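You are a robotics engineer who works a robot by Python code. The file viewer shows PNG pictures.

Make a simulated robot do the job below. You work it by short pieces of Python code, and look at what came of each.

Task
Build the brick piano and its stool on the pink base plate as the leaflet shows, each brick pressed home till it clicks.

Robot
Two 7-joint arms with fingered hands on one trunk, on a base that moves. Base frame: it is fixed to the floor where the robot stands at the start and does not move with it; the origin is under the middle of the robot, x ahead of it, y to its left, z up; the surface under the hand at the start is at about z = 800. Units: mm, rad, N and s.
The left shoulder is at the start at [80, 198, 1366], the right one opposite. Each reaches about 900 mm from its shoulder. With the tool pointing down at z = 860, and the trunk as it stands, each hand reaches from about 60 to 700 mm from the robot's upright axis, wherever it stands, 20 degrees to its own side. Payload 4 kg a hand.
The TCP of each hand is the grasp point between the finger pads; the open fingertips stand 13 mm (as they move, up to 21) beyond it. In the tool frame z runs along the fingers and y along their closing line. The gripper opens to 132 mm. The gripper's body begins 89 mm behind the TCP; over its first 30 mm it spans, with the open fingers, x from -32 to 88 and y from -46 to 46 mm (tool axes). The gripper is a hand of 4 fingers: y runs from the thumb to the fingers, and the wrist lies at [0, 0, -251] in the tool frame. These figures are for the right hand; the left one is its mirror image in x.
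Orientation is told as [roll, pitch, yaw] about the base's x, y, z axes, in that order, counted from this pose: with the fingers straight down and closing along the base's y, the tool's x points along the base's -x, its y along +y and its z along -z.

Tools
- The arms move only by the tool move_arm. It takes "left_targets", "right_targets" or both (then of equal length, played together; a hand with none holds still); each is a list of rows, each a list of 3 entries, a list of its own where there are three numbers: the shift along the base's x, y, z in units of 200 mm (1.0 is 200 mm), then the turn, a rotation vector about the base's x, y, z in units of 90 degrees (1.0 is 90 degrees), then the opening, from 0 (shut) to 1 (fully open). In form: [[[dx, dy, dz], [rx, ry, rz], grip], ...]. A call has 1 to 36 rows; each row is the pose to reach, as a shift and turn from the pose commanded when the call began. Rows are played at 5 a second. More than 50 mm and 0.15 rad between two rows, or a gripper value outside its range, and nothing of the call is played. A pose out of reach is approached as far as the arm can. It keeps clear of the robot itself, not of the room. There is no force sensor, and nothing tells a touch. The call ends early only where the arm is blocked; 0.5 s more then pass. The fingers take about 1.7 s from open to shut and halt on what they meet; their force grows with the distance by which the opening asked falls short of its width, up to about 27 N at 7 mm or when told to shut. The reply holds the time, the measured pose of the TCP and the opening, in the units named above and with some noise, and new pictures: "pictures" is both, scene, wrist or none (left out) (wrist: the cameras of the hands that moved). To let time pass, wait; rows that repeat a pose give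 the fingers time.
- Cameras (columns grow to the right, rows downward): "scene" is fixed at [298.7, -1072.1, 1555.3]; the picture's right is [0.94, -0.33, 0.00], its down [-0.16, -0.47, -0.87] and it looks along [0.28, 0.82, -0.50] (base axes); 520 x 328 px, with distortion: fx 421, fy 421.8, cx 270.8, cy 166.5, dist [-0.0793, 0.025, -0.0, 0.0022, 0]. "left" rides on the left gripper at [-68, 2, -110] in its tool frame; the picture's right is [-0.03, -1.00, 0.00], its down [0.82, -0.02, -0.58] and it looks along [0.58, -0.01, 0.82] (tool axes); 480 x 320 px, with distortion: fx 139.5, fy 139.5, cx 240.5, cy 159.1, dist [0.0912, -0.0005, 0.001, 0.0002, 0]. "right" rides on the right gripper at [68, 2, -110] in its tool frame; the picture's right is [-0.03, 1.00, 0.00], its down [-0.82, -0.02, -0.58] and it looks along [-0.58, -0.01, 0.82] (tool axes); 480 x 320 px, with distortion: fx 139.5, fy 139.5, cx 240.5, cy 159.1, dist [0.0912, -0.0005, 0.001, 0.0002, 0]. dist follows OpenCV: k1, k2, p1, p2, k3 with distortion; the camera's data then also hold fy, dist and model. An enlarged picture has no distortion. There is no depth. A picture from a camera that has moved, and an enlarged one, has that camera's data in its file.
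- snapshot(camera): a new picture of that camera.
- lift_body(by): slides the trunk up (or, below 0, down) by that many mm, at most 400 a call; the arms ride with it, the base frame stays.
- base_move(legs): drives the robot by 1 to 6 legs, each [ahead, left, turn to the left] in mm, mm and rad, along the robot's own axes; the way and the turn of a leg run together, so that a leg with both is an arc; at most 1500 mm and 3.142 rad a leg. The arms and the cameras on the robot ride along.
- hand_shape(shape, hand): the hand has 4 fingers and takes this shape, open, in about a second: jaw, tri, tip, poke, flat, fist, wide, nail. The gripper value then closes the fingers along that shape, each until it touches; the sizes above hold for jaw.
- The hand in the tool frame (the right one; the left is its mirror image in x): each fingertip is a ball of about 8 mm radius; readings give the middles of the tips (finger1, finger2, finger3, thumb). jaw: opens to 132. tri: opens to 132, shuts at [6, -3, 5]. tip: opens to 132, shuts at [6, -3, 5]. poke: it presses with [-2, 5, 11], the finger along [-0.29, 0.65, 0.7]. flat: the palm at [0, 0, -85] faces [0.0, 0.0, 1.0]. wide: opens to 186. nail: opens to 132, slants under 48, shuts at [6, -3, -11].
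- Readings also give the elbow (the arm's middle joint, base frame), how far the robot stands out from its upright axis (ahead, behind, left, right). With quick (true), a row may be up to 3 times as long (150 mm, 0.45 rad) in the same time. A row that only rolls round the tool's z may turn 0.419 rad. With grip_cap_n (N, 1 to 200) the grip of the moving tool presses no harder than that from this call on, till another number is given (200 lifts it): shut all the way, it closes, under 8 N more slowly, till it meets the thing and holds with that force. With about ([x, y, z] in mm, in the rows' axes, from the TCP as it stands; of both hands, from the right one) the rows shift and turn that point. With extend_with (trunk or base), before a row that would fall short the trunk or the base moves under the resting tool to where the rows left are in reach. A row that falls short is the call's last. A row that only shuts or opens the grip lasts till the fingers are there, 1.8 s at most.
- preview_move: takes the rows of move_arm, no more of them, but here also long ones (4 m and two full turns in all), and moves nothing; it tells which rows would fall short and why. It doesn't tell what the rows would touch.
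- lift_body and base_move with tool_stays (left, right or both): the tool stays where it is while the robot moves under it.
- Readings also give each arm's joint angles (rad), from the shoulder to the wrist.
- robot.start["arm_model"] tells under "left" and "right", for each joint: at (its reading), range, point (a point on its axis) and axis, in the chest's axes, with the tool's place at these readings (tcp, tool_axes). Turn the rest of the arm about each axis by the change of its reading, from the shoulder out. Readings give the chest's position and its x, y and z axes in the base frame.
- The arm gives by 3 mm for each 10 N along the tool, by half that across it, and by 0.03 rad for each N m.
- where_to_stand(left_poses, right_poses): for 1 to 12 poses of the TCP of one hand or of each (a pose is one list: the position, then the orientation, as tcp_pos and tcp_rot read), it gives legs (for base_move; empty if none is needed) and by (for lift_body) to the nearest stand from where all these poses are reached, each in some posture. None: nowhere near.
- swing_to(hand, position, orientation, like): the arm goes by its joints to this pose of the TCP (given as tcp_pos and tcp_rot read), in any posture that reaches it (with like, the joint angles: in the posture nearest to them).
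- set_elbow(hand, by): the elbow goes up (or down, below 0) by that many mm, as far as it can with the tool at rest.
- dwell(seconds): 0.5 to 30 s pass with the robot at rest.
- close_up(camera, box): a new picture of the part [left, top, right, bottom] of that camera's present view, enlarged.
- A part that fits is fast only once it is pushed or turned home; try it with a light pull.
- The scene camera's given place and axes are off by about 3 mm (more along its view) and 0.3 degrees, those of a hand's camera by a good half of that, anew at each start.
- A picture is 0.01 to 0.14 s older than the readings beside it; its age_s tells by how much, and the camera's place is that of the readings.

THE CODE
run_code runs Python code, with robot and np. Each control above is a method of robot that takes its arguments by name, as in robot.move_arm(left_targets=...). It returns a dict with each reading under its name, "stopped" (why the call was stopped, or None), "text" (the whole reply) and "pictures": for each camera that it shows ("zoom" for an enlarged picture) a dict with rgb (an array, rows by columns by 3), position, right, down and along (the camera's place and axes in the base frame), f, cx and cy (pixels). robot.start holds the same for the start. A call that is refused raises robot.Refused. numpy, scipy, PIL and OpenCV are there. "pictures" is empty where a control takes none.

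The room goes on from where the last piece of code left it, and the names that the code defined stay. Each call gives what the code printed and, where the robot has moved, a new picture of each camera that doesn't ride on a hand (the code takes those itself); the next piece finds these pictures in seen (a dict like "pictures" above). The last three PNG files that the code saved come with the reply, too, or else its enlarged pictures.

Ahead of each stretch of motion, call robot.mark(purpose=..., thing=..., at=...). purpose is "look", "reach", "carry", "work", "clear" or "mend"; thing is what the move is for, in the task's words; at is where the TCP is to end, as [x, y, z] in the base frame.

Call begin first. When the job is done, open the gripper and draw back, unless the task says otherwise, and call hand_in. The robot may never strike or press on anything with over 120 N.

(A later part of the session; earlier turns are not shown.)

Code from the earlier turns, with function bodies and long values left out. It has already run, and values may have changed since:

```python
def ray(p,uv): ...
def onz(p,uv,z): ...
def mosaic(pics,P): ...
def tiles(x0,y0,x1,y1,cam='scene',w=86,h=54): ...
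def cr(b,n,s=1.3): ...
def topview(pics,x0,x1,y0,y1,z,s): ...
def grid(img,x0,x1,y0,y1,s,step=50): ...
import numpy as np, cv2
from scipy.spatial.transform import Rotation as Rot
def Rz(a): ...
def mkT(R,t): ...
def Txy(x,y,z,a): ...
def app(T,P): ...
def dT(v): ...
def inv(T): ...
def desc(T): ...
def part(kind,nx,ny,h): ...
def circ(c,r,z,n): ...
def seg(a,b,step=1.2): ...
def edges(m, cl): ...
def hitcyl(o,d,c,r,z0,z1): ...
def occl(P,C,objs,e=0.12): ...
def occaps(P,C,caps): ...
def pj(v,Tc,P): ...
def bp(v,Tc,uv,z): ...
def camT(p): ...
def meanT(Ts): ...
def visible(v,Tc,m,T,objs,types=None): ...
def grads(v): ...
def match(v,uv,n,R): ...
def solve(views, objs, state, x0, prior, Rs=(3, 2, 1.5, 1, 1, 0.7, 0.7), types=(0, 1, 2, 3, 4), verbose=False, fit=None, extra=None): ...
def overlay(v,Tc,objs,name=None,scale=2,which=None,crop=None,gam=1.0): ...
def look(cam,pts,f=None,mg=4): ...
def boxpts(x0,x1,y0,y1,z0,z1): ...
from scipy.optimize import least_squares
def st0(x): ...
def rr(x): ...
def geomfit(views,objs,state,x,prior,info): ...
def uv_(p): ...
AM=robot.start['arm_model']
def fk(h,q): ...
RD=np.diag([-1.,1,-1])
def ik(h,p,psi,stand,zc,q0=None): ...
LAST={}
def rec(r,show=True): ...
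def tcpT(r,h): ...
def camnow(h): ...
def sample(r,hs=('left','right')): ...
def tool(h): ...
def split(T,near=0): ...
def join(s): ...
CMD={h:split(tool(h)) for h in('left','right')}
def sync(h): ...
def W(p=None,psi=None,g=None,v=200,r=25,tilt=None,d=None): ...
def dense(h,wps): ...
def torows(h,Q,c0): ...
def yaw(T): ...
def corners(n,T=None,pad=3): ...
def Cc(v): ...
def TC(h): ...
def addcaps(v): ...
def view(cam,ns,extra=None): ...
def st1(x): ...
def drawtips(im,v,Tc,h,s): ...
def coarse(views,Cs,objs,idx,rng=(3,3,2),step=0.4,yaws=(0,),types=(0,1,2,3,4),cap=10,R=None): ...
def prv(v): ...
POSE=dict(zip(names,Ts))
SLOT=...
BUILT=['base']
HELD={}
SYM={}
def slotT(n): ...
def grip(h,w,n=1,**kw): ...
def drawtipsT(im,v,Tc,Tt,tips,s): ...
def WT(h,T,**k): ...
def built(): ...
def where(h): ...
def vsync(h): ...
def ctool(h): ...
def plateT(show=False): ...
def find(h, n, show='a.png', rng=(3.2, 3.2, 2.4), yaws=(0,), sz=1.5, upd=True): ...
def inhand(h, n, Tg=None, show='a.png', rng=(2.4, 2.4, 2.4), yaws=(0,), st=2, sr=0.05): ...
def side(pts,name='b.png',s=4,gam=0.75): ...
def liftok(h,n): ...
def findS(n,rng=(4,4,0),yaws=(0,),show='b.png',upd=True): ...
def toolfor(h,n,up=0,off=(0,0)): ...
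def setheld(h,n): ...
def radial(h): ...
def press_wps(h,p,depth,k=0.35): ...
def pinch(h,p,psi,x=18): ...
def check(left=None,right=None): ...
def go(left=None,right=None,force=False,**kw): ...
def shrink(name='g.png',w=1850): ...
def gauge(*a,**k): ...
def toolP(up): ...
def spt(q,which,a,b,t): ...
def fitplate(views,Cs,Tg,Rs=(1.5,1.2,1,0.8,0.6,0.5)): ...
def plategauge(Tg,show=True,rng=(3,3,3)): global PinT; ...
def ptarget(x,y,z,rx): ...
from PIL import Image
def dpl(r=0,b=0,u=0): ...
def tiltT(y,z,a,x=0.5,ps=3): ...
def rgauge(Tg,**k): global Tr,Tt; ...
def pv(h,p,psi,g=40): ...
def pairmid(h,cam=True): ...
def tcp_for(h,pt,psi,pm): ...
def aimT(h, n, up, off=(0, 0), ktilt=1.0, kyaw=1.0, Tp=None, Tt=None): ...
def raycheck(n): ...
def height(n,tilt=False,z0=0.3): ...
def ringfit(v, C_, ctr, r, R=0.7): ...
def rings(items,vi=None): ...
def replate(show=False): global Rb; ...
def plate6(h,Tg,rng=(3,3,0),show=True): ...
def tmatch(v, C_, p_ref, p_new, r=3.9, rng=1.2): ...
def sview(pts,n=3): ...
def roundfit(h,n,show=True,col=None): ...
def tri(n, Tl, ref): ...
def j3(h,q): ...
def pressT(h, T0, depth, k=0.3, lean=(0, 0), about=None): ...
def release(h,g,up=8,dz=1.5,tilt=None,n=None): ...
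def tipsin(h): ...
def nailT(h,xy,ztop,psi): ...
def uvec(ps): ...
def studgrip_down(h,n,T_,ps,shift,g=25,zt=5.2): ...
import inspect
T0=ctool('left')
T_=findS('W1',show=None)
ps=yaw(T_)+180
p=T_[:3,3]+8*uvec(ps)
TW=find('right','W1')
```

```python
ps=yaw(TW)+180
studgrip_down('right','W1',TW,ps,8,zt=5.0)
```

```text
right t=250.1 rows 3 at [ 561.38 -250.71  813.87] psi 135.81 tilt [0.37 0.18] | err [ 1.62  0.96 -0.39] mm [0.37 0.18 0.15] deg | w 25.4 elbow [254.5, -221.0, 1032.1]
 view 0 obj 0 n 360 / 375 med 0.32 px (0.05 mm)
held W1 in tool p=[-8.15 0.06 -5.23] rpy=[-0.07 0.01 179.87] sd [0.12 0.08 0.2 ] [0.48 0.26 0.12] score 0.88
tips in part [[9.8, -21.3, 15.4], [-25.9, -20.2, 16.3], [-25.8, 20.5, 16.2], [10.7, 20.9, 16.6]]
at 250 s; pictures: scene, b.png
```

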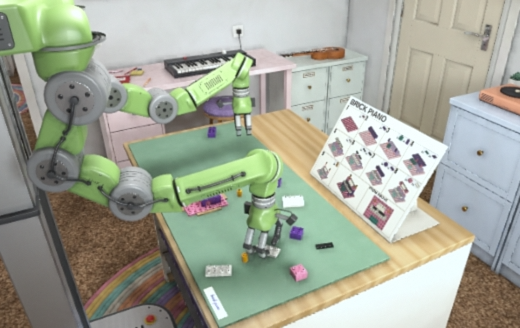

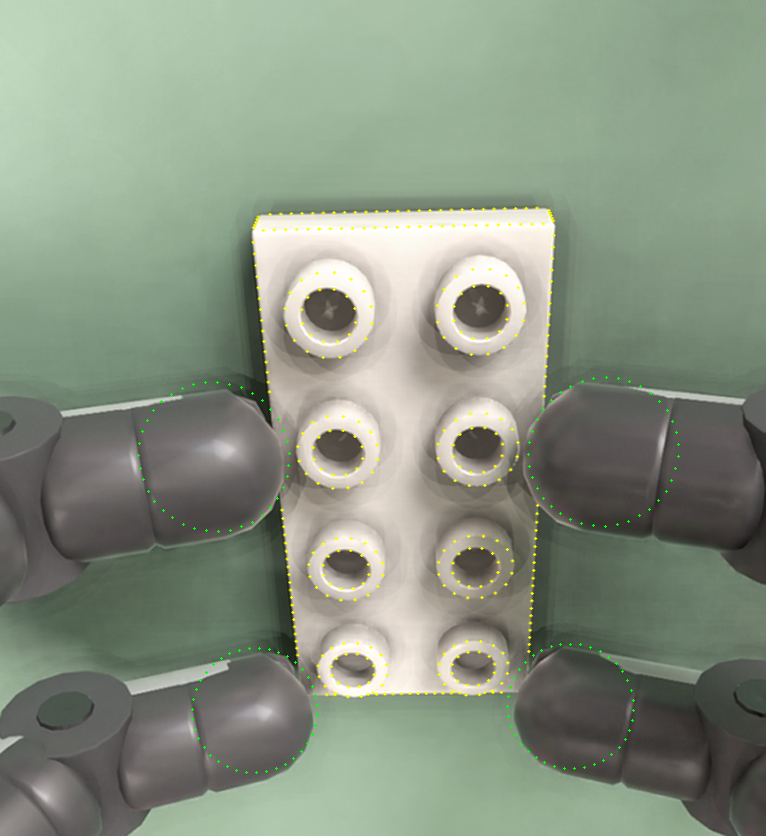

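```python
SYM['W1']=0
r=grip('right',0,grip_cap_n=5)
robot.mark(purpose='carry',thing='white 2x4 plate',at=[float(x) for x in toolfor('right','W1',0)[:3,3]])
go(right=[W(d=[0,0,18],v=40)])
T=inhand('right','W1',tool('right')@HELD['right'][1],rng=(2,2,2.4),show='b.png'); tipsin('right')
```

```text
right t=250.9 width 19.4 tips [[18.2, 17.5, -11.3], [-18.6, 17.5, -10.4], [-17.9, -16.9, -9.7], [19.2, -17.7, -11.3]] off [1.63 1.02 0.03]
right t=252.0 rows 3 at [ 561.66 -251.71  831.09] psi 135.86 tilt [0.39 0.06] | err [ 1.89 -0.04 -1.17] mm [0.39 0.06 0.2 ] deg | w 19.1 elbow [252.9, -224.6, 1037.6]
 view 0 obj 0 n 317 / 322 med 0.32 px (0.05 mm)
held W1 in tool p=[-8.10 -0.33 -5.88] rpy=[-0.46 0.09 -179.53] sd [0.13 0.09 0.22] [0.55 0.29 0.13] score 0.83
tips in part [[9.3, -17.9, 16.3], [-26.9, -17.7, 16.1], [-25.9, 16.7, 15.7], [11.2, 17.1, 17.3]]
at 252 s; pictures: scene, b.png
```

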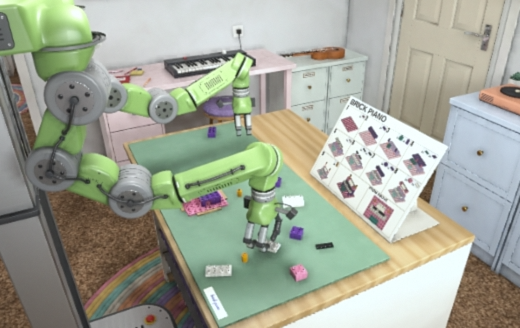

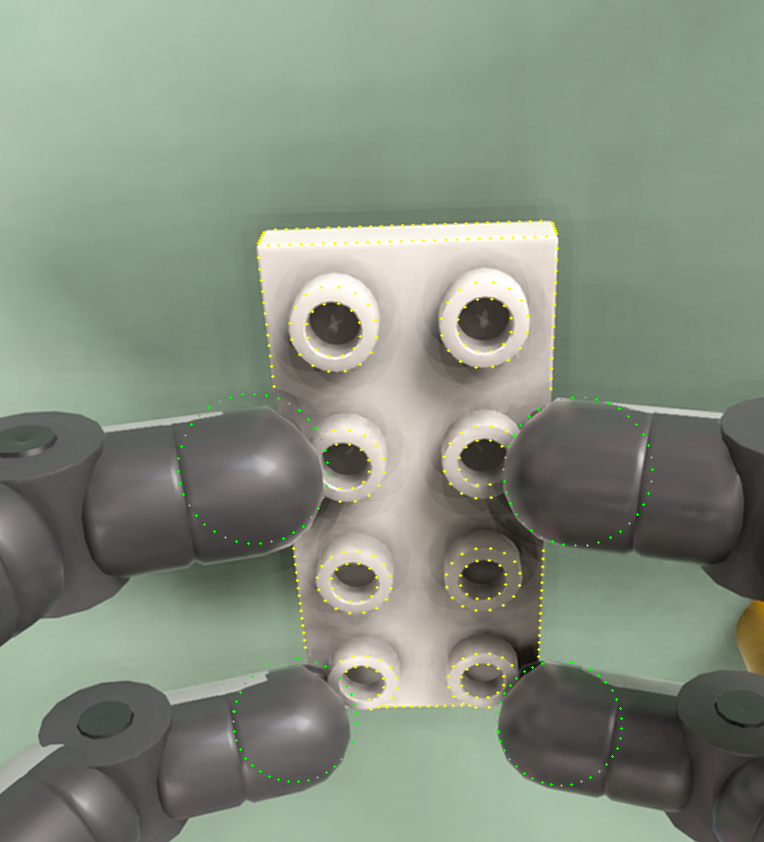

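```python
Tt=toolfor('right','W1',8.5); p=Tt[:3,3]; print(desc(Tt))
wp=[W(d=[-12,20,42],v=120,r=25),W(p+[10,-25,22],psi=98,v=220,r=18),WT('right',Tt,v=60)]
go(right=wp)
E=gauge('right','W1')
```

```text
p=[450.19 27.29 854.35] rpy=[-179.54 -0.09 -82.34]
right t=254.6 rows 11 at [450.6   28.25 854.02] psi 97.66 tilt [ 0.04 -0.28] | err [ 0.4   0.96 -0.33] mm [0.07 0.19 0.  ] deg | w 18.8 elbow [232.0, -178.8, 1018.7]
GAUGE W1 off slot (right,back,up): p=[-0.03 0.41 7.13] rpy=[-0.30 -0.01 0.43] sd [0.11 0.1  0.16] [0.5  0.24 0.13] score 0.85
    [('right', 304, 325, 0.05), ('scene', 268, 318, 0.18)] scene shift [-0.07 -0.05 -0.  ]
    vision - cmd [ 0.15  0.19 -1.52] [0.04 0.33 0.09]
    in tool p=[-8.23 -0.59 -5.72] rpy=[-0.44 -0.00 -179.19]
at 255 s; pictures: scene, g.png
```

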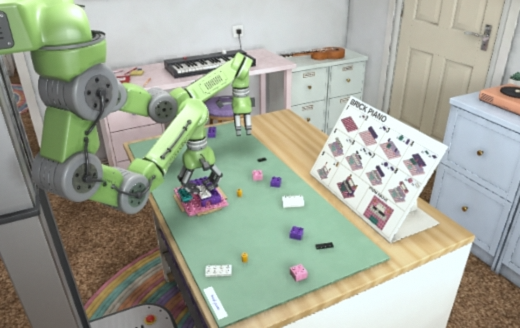

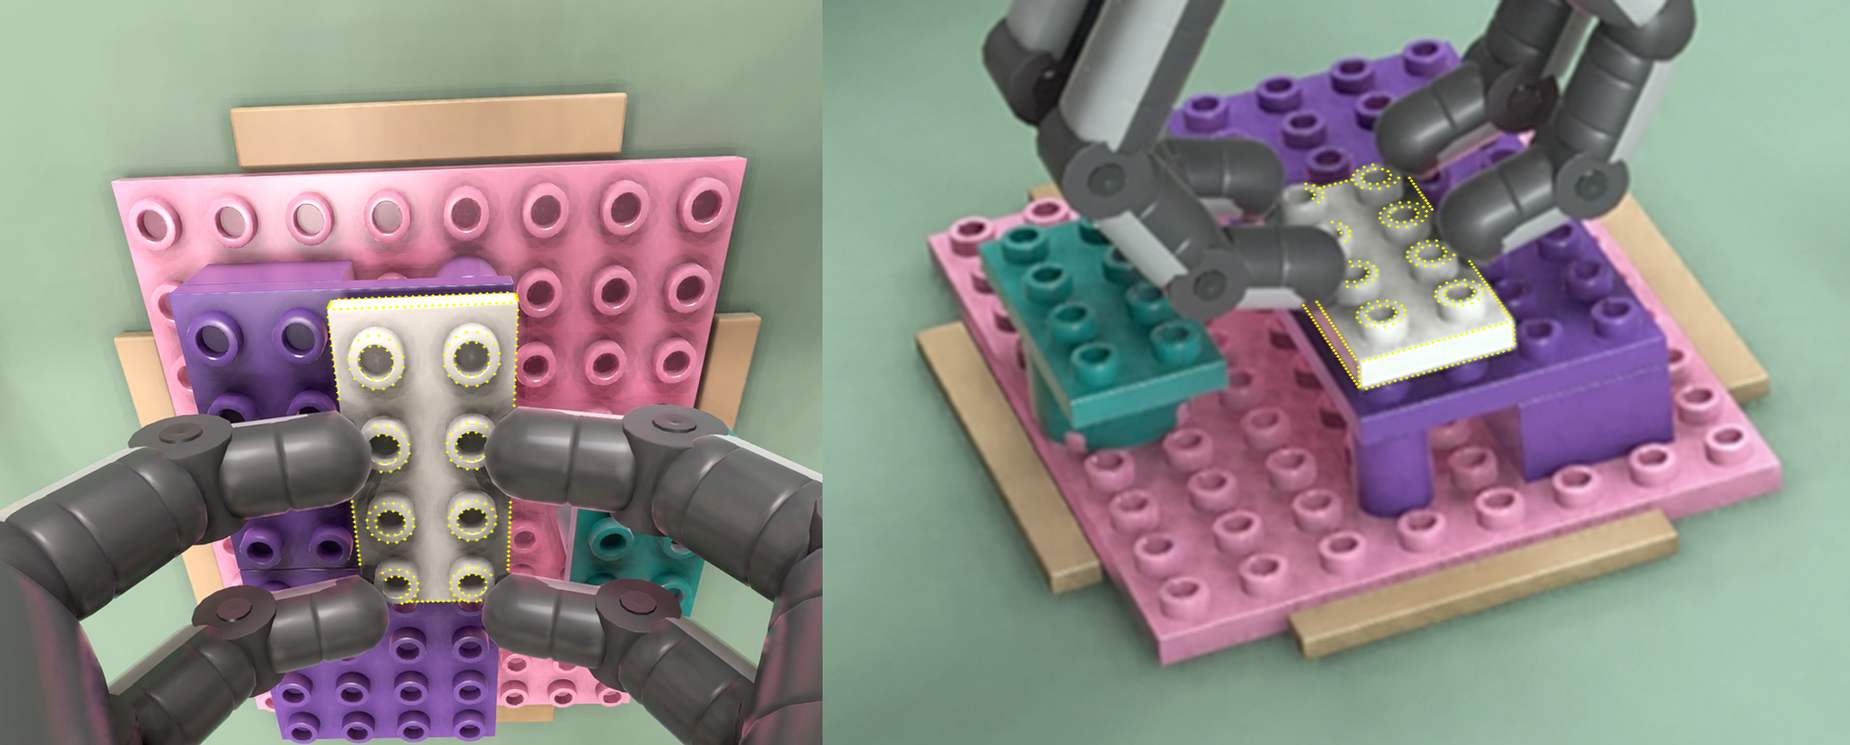

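```python
Tt=aimT('right','W1',2.3,off=(0.15,-0.35),ktilt=0.7)
go(right=[WT('right',Tt,v=15)])
E=gauge('right','W1',store=False)
```

```text
right t=255.1 rows 2 at [449.57  29.06 848.3 ] psi 97.27 tilt [-0.03 -0.65] | err [-0.08  1.86  0.3 ] mm [-0.08 -0.3  -0.04] deg | w 19.0 elbow [233.3, -177.1, 1015.7]
GAUGE W1 off slot (right,back,up): p=[-0.11 0.06 3.48] rpy=[0.20 -0.15 -0.08] sd [0.11 0.1  0.16] [0.52 0.25 0.13] score 0.87
    [('right', 306, 323, 0.06), ('scene', 263, 305, 0.14)] scene shift [-0.04  0.31 -0.  ]
    vision - cmd [0.36 0.3  1.1 ] [-0.14 -0.27 -0.03]
    in tool p=[-8.20 -0.57 -5.67] rpy=[-0.40 0.02 -179.24]
at 255 s; pictures: scene, g.png
```

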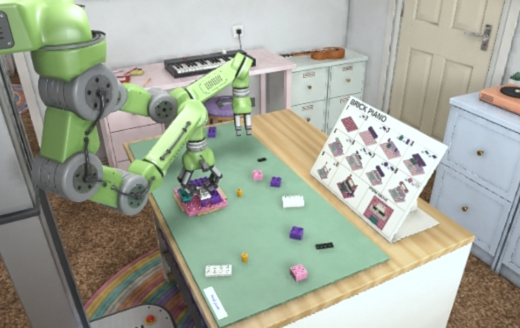

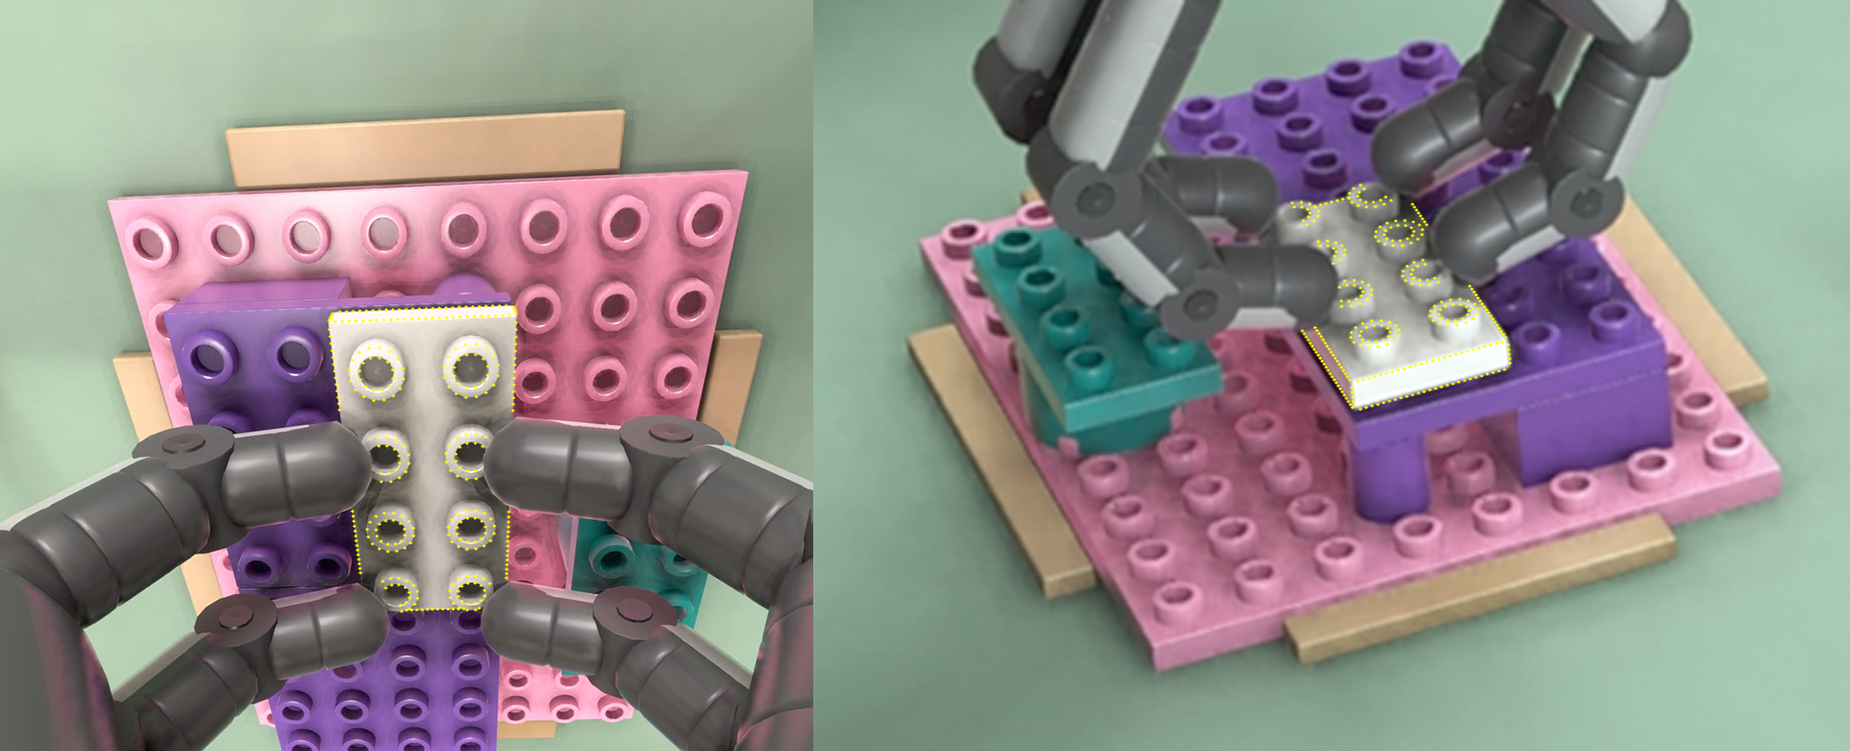

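```python
T0=ctool('right')
robot.mark(purpose='work',thing='white 2x4 plate',at=[float(x) for x in toolfor('right','W1',0)[:3,3]])
go(right=[WT('right',pressT('right',T0,17.5,k=0.3,lean=(2.0,0)),v=25)])
E=gauge('right','W1',Tg=slotT('W1')@Txy(0,0,0.8,0),rng=(1.2,1.2,2),store=False); tipsin('right')
```

```text
right t=256.3 rows 4 at [449.04  28.39 842.37] psi 97.37 tilt [ 2.43 -1.18] | err [ 3.19  4.8  11.87] mm [ 0.4  -1.11  0.06] deg | w 22.2 elbow [226.4, -186.2, 1007.6]
GAUGE W1 off slot (right,back,up): p=[-0.05 -0.02 -0.11] rpy=[0.31 -0.12 -0.05] sd [0.11 0.09 0.16] [0.48 0.24 0.13] score 0.84
    [('right', 303, 319, 0.06), ('scene', 257, 304, 0.17)] scene shift [-0.02  0.35 -0.  ]
    vision - cmd [ 3.83  3.92 12.72] [ 0.41 -1.01  0.03]
    in tool p=[-8.46 -0.82 -3.03] rpy=[-1.10 -2.38 -179.22]
tips in part [[9.6, -18.2, 15.8], [-25.3, -18.5, 14.6], [-25.3, 16.9, 15.9], [11.6, 17.4, 14.1]]
at 256 s; pictures: scene, g.png
```

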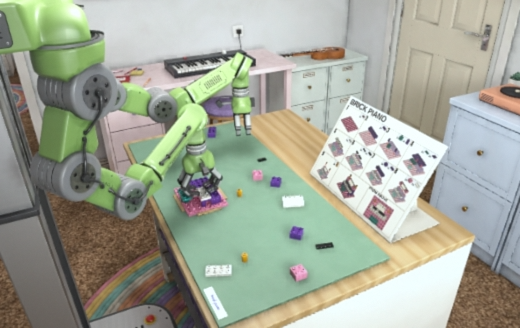

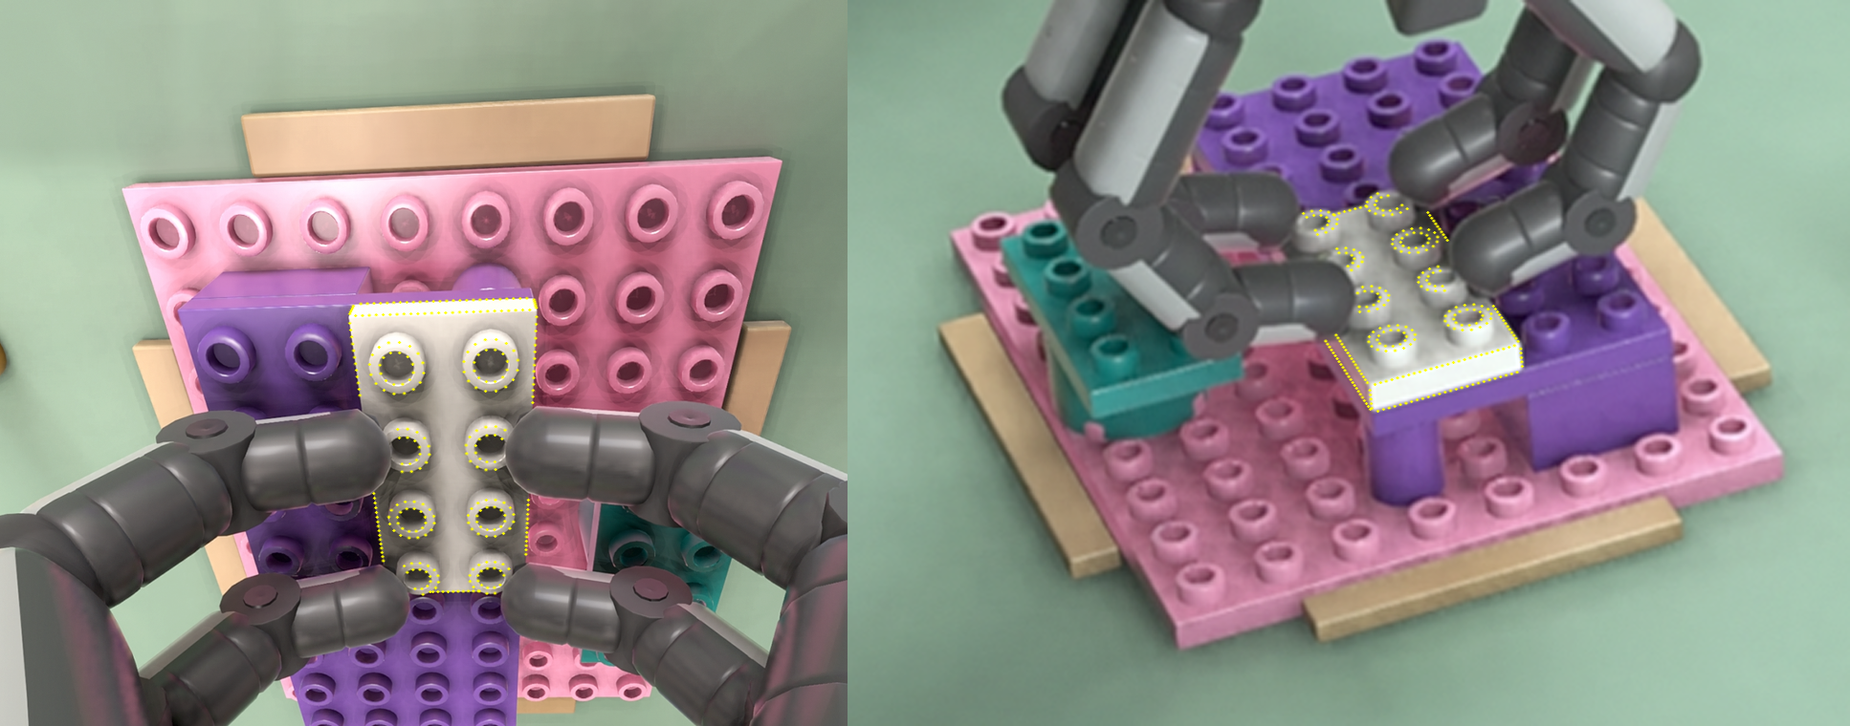

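```python
robot.mark(purpose='clear',thing='white 2x4 plate',at=[float(x) for x in tool('right')[:3,3]+[0,0,12]])
release('right',28,up=10,dz=2.2)
HELD['right']=None
replate()
E=gauge('right','W1',Tg=slotT('W1'),rng=(1.2,1.2,1.6),store=False)
BUILT.append('W1')
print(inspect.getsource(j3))
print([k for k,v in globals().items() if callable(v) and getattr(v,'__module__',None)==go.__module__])
print({k:v for k,v in LAST.items() if k not in('pictures','text')})
```

```text
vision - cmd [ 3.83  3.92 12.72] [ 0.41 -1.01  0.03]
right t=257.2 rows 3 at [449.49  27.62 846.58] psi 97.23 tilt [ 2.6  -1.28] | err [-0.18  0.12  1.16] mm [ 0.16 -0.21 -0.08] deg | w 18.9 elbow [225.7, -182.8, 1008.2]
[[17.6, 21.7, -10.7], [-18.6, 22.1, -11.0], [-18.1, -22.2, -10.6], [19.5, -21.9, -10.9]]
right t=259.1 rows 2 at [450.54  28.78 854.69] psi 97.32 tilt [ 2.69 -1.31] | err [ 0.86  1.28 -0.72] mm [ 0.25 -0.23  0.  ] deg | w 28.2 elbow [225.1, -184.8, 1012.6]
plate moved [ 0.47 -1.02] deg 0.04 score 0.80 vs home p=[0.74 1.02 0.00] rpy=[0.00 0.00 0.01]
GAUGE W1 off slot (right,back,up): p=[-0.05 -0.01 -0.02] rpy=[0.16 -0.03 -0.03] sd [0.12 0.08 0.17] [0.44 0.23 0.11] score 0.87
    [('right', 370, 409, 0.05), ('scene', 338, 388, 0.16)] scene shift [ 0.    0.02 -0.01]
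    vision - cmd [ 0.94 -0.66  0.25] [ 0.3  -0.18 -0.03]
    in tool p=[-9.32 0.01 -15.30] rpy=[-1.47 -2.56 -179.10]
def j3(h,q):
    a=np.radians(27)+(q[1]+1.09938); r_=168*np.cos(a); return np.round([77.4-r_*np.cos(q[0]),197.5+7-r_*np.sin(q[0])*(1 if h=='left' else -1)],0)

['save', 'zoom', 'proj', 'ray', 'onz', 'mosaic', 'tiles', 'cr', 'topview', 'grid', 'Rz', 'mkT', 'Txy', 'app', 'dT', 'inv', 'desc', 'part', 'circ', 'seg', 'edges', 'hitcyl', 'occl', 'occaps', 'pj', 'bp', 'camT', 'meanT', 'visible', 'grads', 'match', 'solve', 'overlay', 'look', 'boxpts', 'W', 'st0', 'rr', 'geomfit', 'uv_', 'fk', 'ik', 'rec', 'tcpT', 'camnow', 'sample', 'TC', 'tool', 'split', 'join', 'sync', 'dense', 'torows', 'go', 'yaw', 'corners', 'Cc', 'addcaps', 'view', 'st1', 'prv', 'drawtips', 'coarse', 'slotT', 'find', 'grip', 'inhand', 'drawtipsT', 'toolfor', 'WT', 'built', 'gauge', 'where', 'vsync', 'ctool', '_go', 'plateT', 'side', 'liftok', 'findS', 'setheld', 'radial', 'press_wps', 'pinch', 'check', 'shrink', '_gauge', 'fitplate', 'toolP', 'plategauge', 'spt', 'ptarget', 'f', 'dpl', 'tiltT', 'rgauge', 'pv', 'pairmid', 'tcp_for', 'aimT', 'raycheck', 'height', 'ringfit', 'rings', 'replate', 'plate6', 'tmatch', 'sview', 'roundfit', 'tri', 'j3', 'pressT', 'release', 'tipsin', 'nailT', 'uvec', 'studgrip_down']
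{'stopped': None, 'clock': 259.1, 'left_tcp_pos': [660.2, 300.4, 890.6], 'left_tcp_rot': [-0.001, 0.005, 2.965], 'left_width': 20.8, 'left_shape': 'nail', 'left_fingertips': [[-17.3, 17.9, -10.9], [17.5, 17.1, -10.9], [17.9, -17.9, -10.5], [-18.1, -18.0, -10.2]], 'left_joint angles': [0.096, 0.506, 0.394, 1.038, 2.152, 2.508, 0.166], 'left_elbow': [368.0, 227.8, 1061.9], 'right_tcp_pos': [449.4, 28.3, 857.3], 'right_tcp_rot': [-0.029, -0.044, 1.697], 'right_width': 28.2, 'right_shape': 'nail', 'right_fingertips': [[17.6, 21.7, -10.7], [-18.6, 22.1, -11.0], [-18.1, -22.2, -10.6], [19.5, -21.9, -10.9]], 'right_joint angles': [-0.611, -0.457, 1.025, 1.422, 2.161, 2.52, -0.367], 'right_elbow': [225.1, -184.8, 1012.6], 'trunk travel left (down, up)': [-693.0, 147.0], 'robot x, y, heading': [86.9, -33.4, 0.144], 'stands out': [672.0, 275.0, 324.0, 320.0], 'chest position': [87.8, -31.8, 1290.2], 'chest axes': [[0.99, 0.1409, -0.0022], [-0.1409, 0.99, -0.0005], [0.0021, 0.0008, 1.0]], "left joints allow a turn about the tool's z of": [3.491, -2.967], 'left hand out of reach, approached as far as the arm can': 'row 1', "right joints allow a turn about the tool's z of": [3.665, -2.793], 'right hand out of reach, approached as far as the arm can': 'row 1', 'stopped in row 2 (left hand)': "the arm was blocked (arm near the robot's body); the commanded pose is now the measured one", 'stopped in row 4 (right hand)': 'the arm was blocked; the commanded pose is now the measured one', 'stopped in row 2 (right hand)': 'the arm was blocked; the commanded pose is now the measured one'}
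at 259 s; pictures: scene, g.png
```

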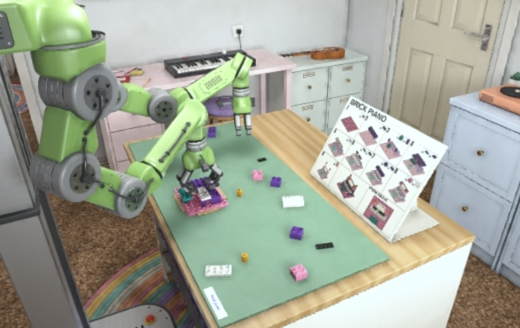

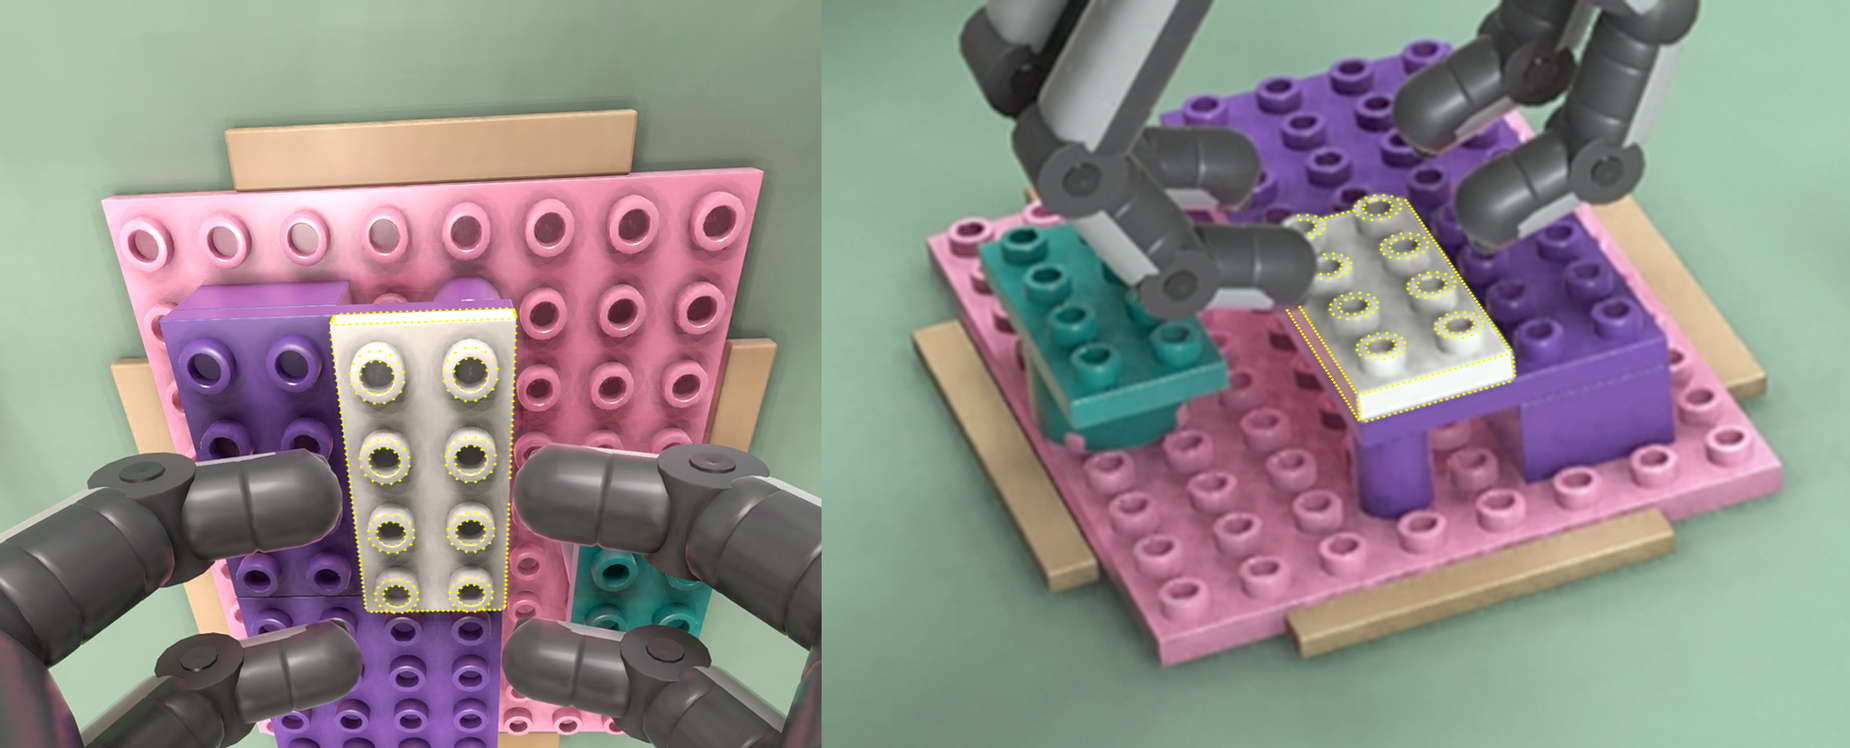

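```python
def j3(h,q):
    a=np.radians(27)+(q[1]+1.09938); r_=168*np.cos(a); return np.round([77.4-r_*np.cos(q[0]),197.5+7-r_*np.sin(q[0])],0)
def postures(h,p,psi,zc=None,stand=None,q1s=np.arange(-1.1,0.8,0.1),qn=None):
    stand=LAST['robot x, y, heading'] if stand is None else stand; zc=LAST['chest position'][2] if zc is None else zc
    Tc=Txy(stand[0],stand[1],zc,stand[2]); Tt=inv(Tc)@mkT(Rz(np.radians(psi))@RD,p); m=AM[h]; lo,hi=np.array(m['range']).T; out=[]
    qn=np.array(LAST[h+'_joint angles']) if qn is None else qn; ix=[0,2,3,4,5,6]
    for q1 in q1s:
        def r(x):
            q=np.insert(x,1,q1); T,_=fk(h,q); return np.r_[T[:3,3]-Tt[:3,3],200*Rot.from_matrix(T[:3,:3]@Tt[:3,:3].T).as_rotvec()]
        s=least_squares(r,np.clip(qn[ix],lo[ix]+.02,hi[ix]-.02),bounds=(lo[ix]+.01,hi[ix]-.01),max_nfev=60)
        if np.linalg.norm(s.fun)<1:
            q=np.insert(s.x,1,q1); out.append(q); print('  ',np.round(q,2),'j3',j3(h,q),'elbow',np.round(app(Tc,fk(h,q)[1][3])))
    return out
for zc in (1290,1350,1410):
    print(zc); o=postures('right',[421,-290,813],165,zc)
print(robot.where_to_stand(right_poses=[[421,-290,813,0,0,np.radians(165)]])['text'])
```

```text
1290
   [ 0.45 -1.1   1.39  1.42  2.42  2.11 -2.34] j3 [-57. 139.] elbow [ 128. -197. 1058.]
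   [ 0.45 -1.    1.24  1.53  2.36  2.21 -2.4 ] j3 [-50. 143.] elbow [ 129. -198. 1040.]
   [ 0.45 -0.9   1.09  1.64  2.3   2.3  -2.46] j3 [-41. 147.] elbow [ 131. -198. 1023.]
   [ 0.45 -0.8   0.93  1.74  2.23  2.4  -2.52] j3 [-31. 152.] elbow [ 133. -199. 1007.]
   [ 0.45 -0.7   0.78  1.85  2.16  2.49 -2.59] j3 [-20. 157.] elbow [ 136. -200.  992.]
   [ 0.45 -0.6   0.62  1.95  2.09  2.59 -2.67] j3 [ -8. 163.] elbow [ 139. -201.  979.]
   [ 0.45 -0.5   0.45  2.05  2.01  2.68 -2.75] j3 [  5. 169.] elbow [ 143. -202.  968.]
   [ 0.45 -0.4   0.28  2.15  1.93  2.77 -2.83] j3 [ 18. 176.] elbow [ 146. -203.  960.]
   [ 0.45 -0.3   0.1   2.25  1.85  2.85 -2.9 ] j3 [ 33. 183.] elbow [ 148. -204.  953.]
1350
   [ 0.45 -1.1   1.42  1.18  2.57  1.82 -2.19] j3 [-57. 139.] elbow [ 133. -199. 1121.]
   [ 0.45 -1.    1.25  1.32  2.52  1.91 -2.23] j3 [-50. 143.] elbow [ 130. -198. 1100.]
   [ 0.45 -0.9   1.07  1.46  2.48  2.   -2.28] j3 [-41. 147.] elbow [ 128. -197. 1082.]
   [ 0.45 -0.8   0.9   1.58  2.43  2.08 -2.32] j3 [-31. 152.] elbow [ 128. -197. 1065.]
   [ 0.45 -0.7   0.73  1.7   2.39  2.16 -2.37] j3 [-20. 157.] elbow [ 128. -197. 1050.]
   [ 0.45 -0.6   0.55  1.82  2.35  2.22 -2.41] j3 [ -8. 163.] elbow [ 129. -198. 1037.]
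   [ 0.45 -0.5   0.38  1.93  2.31  2.28 -2.44] j3 [  5. 169.] elbow [ 130. -198. 1027.]
   [ 0.45 -0.4   0.19  2.04  2.28  2.33 -2.47] j3 [ 18. 176.] elbow [ 131. -198. 1019.]
   [ 0.45 -0.3   0.01  2.14  2.26  2.36 -2.5 ] j3 [ 33. 183.] elbow [ 132. -199. 1014.]
   [ 0.45 -0.2  -0.19  2.25  2.25  2.37 -2.5 ] j3 [ 47. 190.] elbow [ 132. -199. 1011.]
   [ 0.45 -0.1  -0.39  2.34  2.26  2.36 -2.5 ] j3 [ 62. 197.] elbow [ 132. -199. 1013.]
1410
   [ 0.45 -1.1   1.61  0.71  2.72  1.46 -2.04] j3 [-57. 139.] elbow [ 158. -207. 1201.]
   [ 0.45 -1.    1.36  0.98  2.67  1.6  -2.09] j3 [-50. 143.] elbow [ 146. -203. 1170.]
   [ 0.45 -0.9   1.14  1.18  2.62  1.7  -2.13] j3 [-41. 147.] elbow [ 139. -201. 1146.]
   [ 0.45 -0.8   0.94  1.34  2.58  1.79 -2.17] j3 [-31. 152.] elbow [ 134. -199. 1127.]
   [ 0.45 -0.7   0.75  1.49  2.55  1.86 -2.21] j3 [-20. 157.] elbow [ 131. -198. 1111.]
   [ 0.45 -0.6   0.56  1.62  2.52  1.93 -2.24] j3 [ -8. 163.] elbow [ 130. -198. 1097.]
   [ 0.45 -0.5   0.37  1.75  2.49  1.98 -2.27] j3 [  5. 169.] elbow [ 129. -198. 1087.]
   [ 0.45 -0.4   0.18  1.86  2.47  2.01 -2.28] j3 [ 18. 176.] elbow [ 128. -197. 1079.]
   [ 0.45 -0.3  -0.02  1.97  2.46  2.04 -2.3 ] j3 [ 33. 183.] elbow [ 128. -197. 1074.]
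   [ 0.45 -0.2  -0.21  2.07  2.46  2.04 -2.3 ] j3 [ 47. 190.] elbow [ 128. -197. 1072.]
   [ 0.45 -0.1  -0.41  2.17  2.46  2.04 -2.3 ] j3 [ 62. 197.] elbow [ 128. -197. 1074.]
legs: []
by: 0.0
at 259 s; pictures: scene
```

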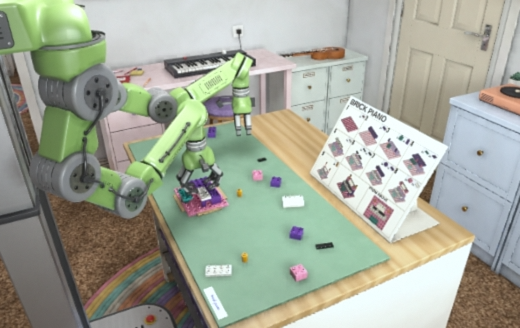

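```python
st=[90.7,-88.4,0.144]
for h,p,ps,qs in (('right',[421,-290,813],165,[-1.1,-0.9,-0.7]),('left',[584,508,826],73.5,[0.4,0.7,0.9,1.0]),('left',[708,220,812],189,[0.4,0.7,0.9]),('right',[441,91,846],98,[-0.3,0,0.3]),('right',[720,-293,812],171,[0.4,0.7])):
    print(h,p); postures(h,p,ps,1285,st,qs)
r=robot.close_up(camera='scene',box=[20,190,240,328]); Image.fromarray(r['pictures']['zoom']['rgb']).save('a.png')
```

```text
right [421, -290, 813]
   [ 0.22 -1.1   1.3   1.55  2.38  2.17 -2.15] j3 [-69. 172.] elbow [ 115. -266. 1046.]
   [ 0.22 -0.9   1.01  1.75  2.26  2.36 -2.27] j3 [-51. 176.] elbow [ 119. -267. 1013.]
   [ 0.22 -0.7   0.71  1.95  2.12  2.55 -2.41] j3 [-28. 181.] elbow [ 125. -267.  984.]
left [584, 508, 826]
   [ 0.58  0.9  -0.01  0.73  2.49  1.98 -1.66] j3 [188. 276.] elbow [ 354.  306. 1099.]
   [ 0.58  1.   -0.23  0.85  2.48  2.   -1.67] j3 [196. 281.] elbow [ 353.  306. 1095.]
left [708, 220, 812]
   [0.03 0.7  0.38 0.47 2.54 1.89 0.95] j3 [186. 208.] elbow [ 408.  166. 1105.]
   [ 0.03  0.9  -0.17  0.91  2.47  2.02  0.88] j3 [209. 209.] elbow [ 406.  166. 1076.]
right [441, 91, 846]
   [-0.83  0.    0.76  1.19  2.11  2.56 -0.19] j3 [ 77. 205.] elbow [ 276. -155. 1016.]
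right [720, -293, 812]
   [ 0.18  0.4   0.47  0.87  2.38  2.17 -2.21] j3 [142. 216.] elbow [ 413. -281. 1046.]
   [ 0.18  0.7  -0.21  1.33  2.3   2.3  -2.3 ] j3 [184. 224.] elbow [ 416. -281. 1022.]
at 259 s; pictures: a.png
```

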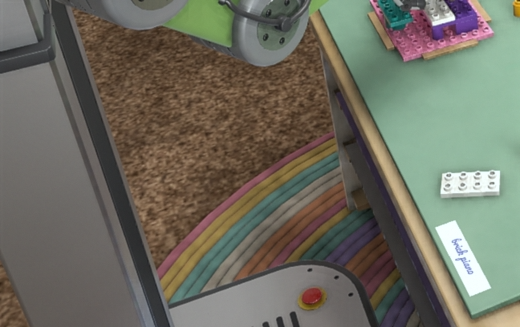

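```python
z=r['pictures']['zoom']
for uv in [(312,18),(325,45),(400,192),(465,320)]:
    d=np.array(z['right'])*(uv[0]-z['cx'])/z['f']+np.array(z['down'])*(uv[1]-z['cy'])/z['f']+np.array(z['along']); o=np.array(z['position'])
    for zz in (805,780):
        p=o+d*(zz-o[2])/d[2]; print(uv,zz,np.round(p),np.round(app(inv(Txy(86.9,-33.4,0,0.144)),p)))
for zz in (200,250,300):
  for uv in [(362,290),(378,325),(300,262),(200,295)]:
    d=np.array(z['right'])*(uv[0]-z['cx'])/z['f']+np.array(z['down'])*(uv[1]-z['cy'])/z['f']+np.array(z['along']); p=o+d*(zz-o[2])/d[2]; print('base',uv,zz,np.round(app(inv(Txy(86.9,-33.4,0,0.144)),p)))
for uv in [(350,212),(368,205)]:
    d=np.array(z['right'])*(uv[0]-z['cx'])/z['f']+np.array(z['down'])*(uv[1]-z['cy'])/z['f']+np.array(z['along']); p=o+d*(0-o[2])/d[2]; print('leg',uv,np.round(app(inv(Txy(86.9,-33.4,0,0.144)),p)))
```

```text
(312, 18) 805 [295. 112. 805.] [226. 114. 805.]
(312, 18) 780 [295. 151. 780.] [232. 153. 780.]
(325, 45) 805 [306.  39. 805.] [227.  40. 805.]
(325, 45) 780 [306.  76. 780.] [232.  77. 780.]
(400, 192) 805 [ 356. -272.  805.] [ 232. -275.  805.]
(400, 192) 780 [ 358. -245.  780.] [ 238. -249.  780.]
(465, 320) 805 [ 386. -461.  805.] [ 235. -466.  805.]
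(465, 320) 780 [ 389. -441.  780.] [ 241. -446.  780.]
base (362, 290) 200 [237. 155. 200.]
base (378, 325) 200 [241.  70. 200.]
base (300, 262) 200 [154. 269. 200.]
base (200, 295) 200 [-19. 275. 200.]
base (362, 290) 250 [230. 110. 250.]
base (378, 325) 250 [234.  28. 250.]
base (300, 262) 250 [150. 220. 250.]
base (200, 295) 250 [-16. 226. 250.]
base (362, 290) 300 [224.  65. 300.]
base (378, 325) 300 [227. -13. 300.]
base (300, 262) 300 [147. 171. 300.]
base (200, 295) 300 [-13. 177. 300.]
leg (350, 212) [298. 557.  -0.]
leg (368, 205) [340. 560.  -0.]
at 259 s; pictures: none, as the robot has not moved
```

```python
T_=findS('W2',show=None)
ps=yaw(T_)+180; p=T_[:3,3]+8*uvec(ps)
robot.mark(purpose='reach',thing='second white 2x4 plate',at=[float(x) for x in p+[0,0,5]])
go(right=[W(d=[0,-4,22],v=100,r=12),W([450,-60,888],psi=112,tilt=[0,0],g=26,v=180)])
r=rec(robot.base_move(legs=[[-3,-55,0]],tool_stays='left')); print(r['text'][:1500])
sync('left'); sync('right'); print(CMD)
```

```text
view 0 obj 0 n 430 / 453 med 0.29 px (0.12 mm)
scene W2 p=[427.86 -292.50 807.99] rpy=[0.00 0.00 -15.28] moved [ 0.01 -0.08] score 0.92
right t=260.6 rows 5 at [451.11 -60.06 888.57] psi 111.78 tilt [ 0.39 -0.18] | err [ 1.11 -0.06  0.57] mm [ 0.39 -0.18 -0.22] deg | w 26.8 elbow [194.4, -217.3, 1045.4]
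clock: 262.2
left_tcp_pos: [659.0, 299.8, 891.6]
left_tcp_rot: [-0.003, 0.005, 2.965]
left_width: 20.8
left_shape: nail
left_fingertips: [[-17.3, 17.9, -10.9], [17.5, 17.1, -10.9], [17.9, -17.9, -10.5], [-18.1, -18.0, -10.2]]
left_joint angles: [0.195, 0.559, 0.363, 0.991, 2.194, 2.454, 0.106]
left_elbow: [372.6, 199.5, 1068.7]
right_tcp_pos: [454.7, -116.1, 890.4]
right_tcp_rot: [-0.005, -0.007, 1.951]
right_width: 26.8
right_shape: nail
right_fingertips: [[18.0, 21.3, -11.4], [-17.9, 21.3, -10.7], [-18.3, -21.9, -11.6], [18.5, -20.6, -10.9]]
right_joint angles: [-0.405, -0.784, 1.361, 1.414, 2.058, 2.627, -0.92]
right_elbow: [202.8, -271.7, 1047.1]
trunk travel left (down, up): [-695.0, 145.0]
robot x, y, heading: [92.1, -86.9, 0.142]
stands out: [674.0, 275.0, 377.0, 319.0]
chest position: [92.2, -87.0, 1290.5]
chest axes: [[0.99, 0.1407, -0.0015], [-0.1407, 0.99, 0.0007], [0.0015, -0.0005, 1.0]]
{'left': array([659.97888326, 299.44523488, 890.36618748,   0.00024504,  -0.0054228 ,   2.9630403 ]), 'right': array([ 455.60259961, -116.38060231,  888.79508427,    0.00740728,   -0.00363311,    1.9503937 ])}
at 262 s; pictures: scene, 4179_zoom.png
```

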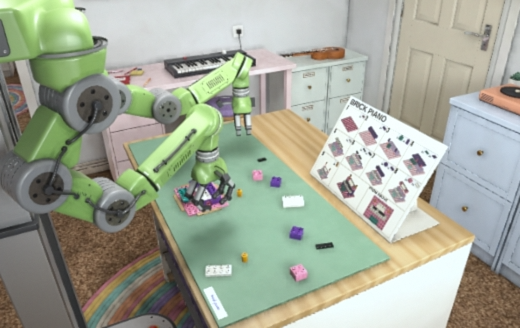

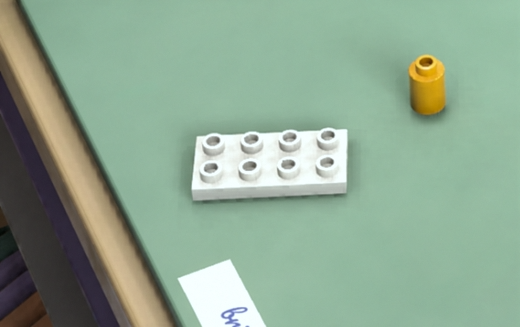

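```python
go(right=[W(p+[0,6,48],psi=ps,tilt=[0,0],v=170,r=18),W(p+[0,0,20],v=50)])
print(LAST['right_joint angles'],j3('right',LAST['right_joint angles']))
TW=find('right','W2')
```

```text
Traceback (most recent call last):
  File "code210", line 1, in <module>
    go(right=[W(p+[0,6,48],psi=ps,tilt=[0,0],v=170,r=18),W(p+[0,0,20],v=50)])
    ~~^^^^^^^^^^^^^^^^^^^^^^^^^^^^^^^^^^^^^^^^^^^^^^^^^^^^^^^^^^^^^^^^^^^^^^^
  File "code63", line 14, in go
    if not ok: raise RuntimeError(tx)
               ^^^^^^^^^^^^^^^^^^^^^^
RuntimeError: right hand would fall short: row 17, 18, 19, 20, 21, 22, 23, 24 (row 17: the arm would meet the robot's body; short by 13.0 mm and 0.07 rad; the last pose is in reach with the trunk moved by 50.0 mm; with extend_with the robot looks for a place from which the rows are in reach)
right fingertips at the last pose, as now bent (base frame): [[431.0, -315.0, 840.0], [396.0, -305.0, 840.0], [407.0, -265.0, 840.0], [443.0, -274.0, 840.0]]
at 262 s; pictures: scene
```

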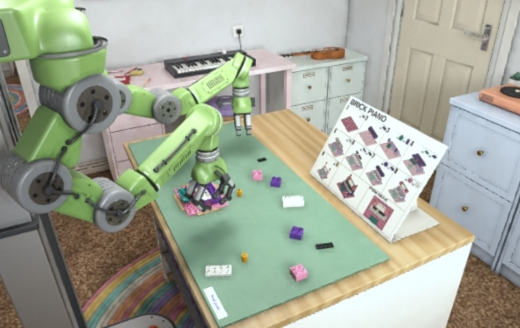

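```python
for sh in (8,0,-8):
    p_=T_[:3,3]+sh*uvec(ps)
    for zh in (48,30):
        print(sh,zh,check(right=[W(p_+[4,10,zh],psi=ps,tilt=[0,0],v=170,r=18),W(p_+[0,0,20],v=50,r=1),W(p_+[0,0,4],v=50)])[1].split('\n')[0])
```

```text
8 48 right hand would fall short: row 14, 15, 16, 17, 18, 19, 20, 21, 22, 23, 24 (row 14: the arm would meet the robot's body; short by 6.0 mm and 0.035 rad; another posture of the arm reaches the last pose; with extend_with the robot looks for a place from which the rows are in reach)
8 30 right hand would fall short: row 16 (row 16: the arm would meet the robot's body; short by 10.0 mm and 0.052 rad; another posture of the arm reaches the last pose; with extend_with the robot looks for a place from which the rows are in reach)
0 48 right hand would fall short: row 14, 15, 16, 17, 18, 19, 20, 21, 22, 23, 24 (row 14: the arm would meet the robot's body; short by 7.0 mm and 0.035 rad; another posture of the arm reaches the last pose; with extend_with the robot looks for a place from which the rows are in reach)
0 30 right hand would fall short: row 16 (row 16: the arm would meet the robot's body; short by 12.0 mm and 0.052 rad; another posture of the arm reaches the last pose; with extend_with the robot looks for a place from which the rows are in reach)
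-8 48 right hand would fall short: row 14, 15, 16, 17, 18, 19, 20, 21, 22, 23, 24 (row 14: the arm would meet the robot's body; short by 8.0 mm and 0.052 rad; another posture of the arm reaches the last pose; with extend_with the robot looks for a place from which the rows are in reach)
-8 30 every row is in reach
at 262 s; pictures: scene
```

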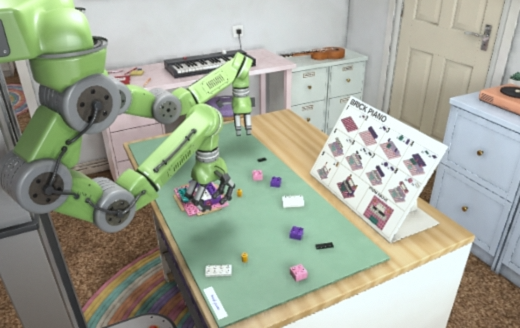

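```python
for lift in (40,55,70):
  for sh in (8,-8):
    p_=T_[:3,3]+sh*uvec(ps)-[0,0,lift]
    print(lift,sh,check(right=[W(p_+[4,10,48],psi=ps,tilt=[0,0],v=170,r=18),W(p_+[0,0,20],v=50,r=1),W(p_+[0,0,4],v=50,r=1),W(p_+[0,0,24],v=50,r=1),W(p_+[10,40,65],v=100),W([451,60,880-lift],psi=98)])[1].split('\n')[0])
```

```text
40 8 right hand would fall short: row 7 (row 7: the arm would meet the robot's body; short by 22.0 mm and 0.087 rad; another posture of the arm reaches the last pose; with extend_with the robot looks for a place from which the rows are in reach)
40 -8 every row is in reach
55 8 right hand would fall short: row 7 (row 7: the arm would meet the robot's body; short by 23.0 mm and 0.087 rad; another posture of the arm reaches the last pose; with extend_with the robot looks for a place from which the rows are in reach)
55 -8 every row is in reach
70 8 right hand would fall short: row 7 (row 7: the arm would meet the robot's body; short by 23.0 mm and 0.087 rad; another posture of the arm reaches the last pose; with extend_with the robot looks for a place from which the rows are in reach)
70 -8 every row is in reach
at 262 s; pictures: scene
```

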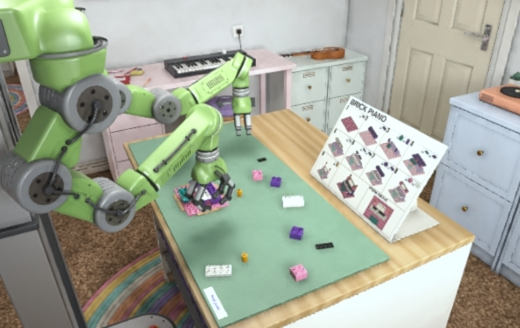

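```python
def short(tx): 
    tx=tx.split('\n')[0]; return 'ok' if 'every' in tx else tx[27:100]
for lift in (0,55):
  for sh in (8,2,-4,-8,-16):
    p_=T_[:3,3]+sh*uvec(ps)-[0,0,lift]
    print(lift,sh,[short(check(right=[W(p_+[14,10,zh],psi=ps,tilt=[0,0],v=170,r=18),W(p_+[0,0,20],v=50,r=1),W(p_+[0,0,4],v=50,r=1)])[1]) for zh in (45,30)])
```

```text
0 8 [': row 14, 15, 16, 17, 18, 19, 20, 21, 22, 23, 24 (row 14: the arm would m', ": row 15 (row 15: the arm would meet the robot's body; short by 4.0 mm an"]
0 2 [': row 14, 15, 16, 17, 18, 19, 20, 21, 22, 23, 24 (row 14: the arm would m', ": row 15 (row 15: the arm would meet the robot's body; short by 6.0 mm an"]
0 -4 [': row 14, 15, 16, 17, 18, 19, 20, 21, 22, 23, 24 (row 14: the arm would m', ": row 15 (row 15: the arm would meet the robot's body; short by 7.0 mm an"]
0 -8 [": row 14 (row 14: the arm would meet the robot's body; short by 10.0 mm a", ": row 15 (row 15: the arm would meet the robot's body; short by 9.0 mm an"]
0 -16 [": row 14 (row 14: the arm would meet the robot's body; short by 12.0 mm a", ": row 15 (row 15: the arm would meet the robot's body; short by 10.0 mm a"]
55 8 [": row 14 (row 14: the arm would meet the robot's body; short by 5.0 mm an", ": row 15 (row 15: the arm would meet the robot's body; short by 3.0 mm an"]
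55 2 [": row 14 (row 14: the arm would meet the robot's body; short by 6.0 mm an", ": row 15 (row 15: the arm would meet the robot's body; short by 5.0 mm an"]
55 -4 [": row 14 (row 14: the arm would meet the robot's body; short by 8.0 mm an", ": row 15 (row 15: the arm would meet the robot's body; short by 6.0 mm an"]
55 -8 [": row 14 (row 14: the arm would meet the robot's body; short by 10.0 mm a", ": row 15 (row 15: the arm would meet the robot's body; short by 8.0 mm an"]
55 -16 [": row 14 (row 14: the arm would meet the robot's body; short by 12.0 mm a", ": row 15 (row 15: the arm would meet the robot's body; short by 10.0 mm a"]
at 262 s; pictures: scene
```

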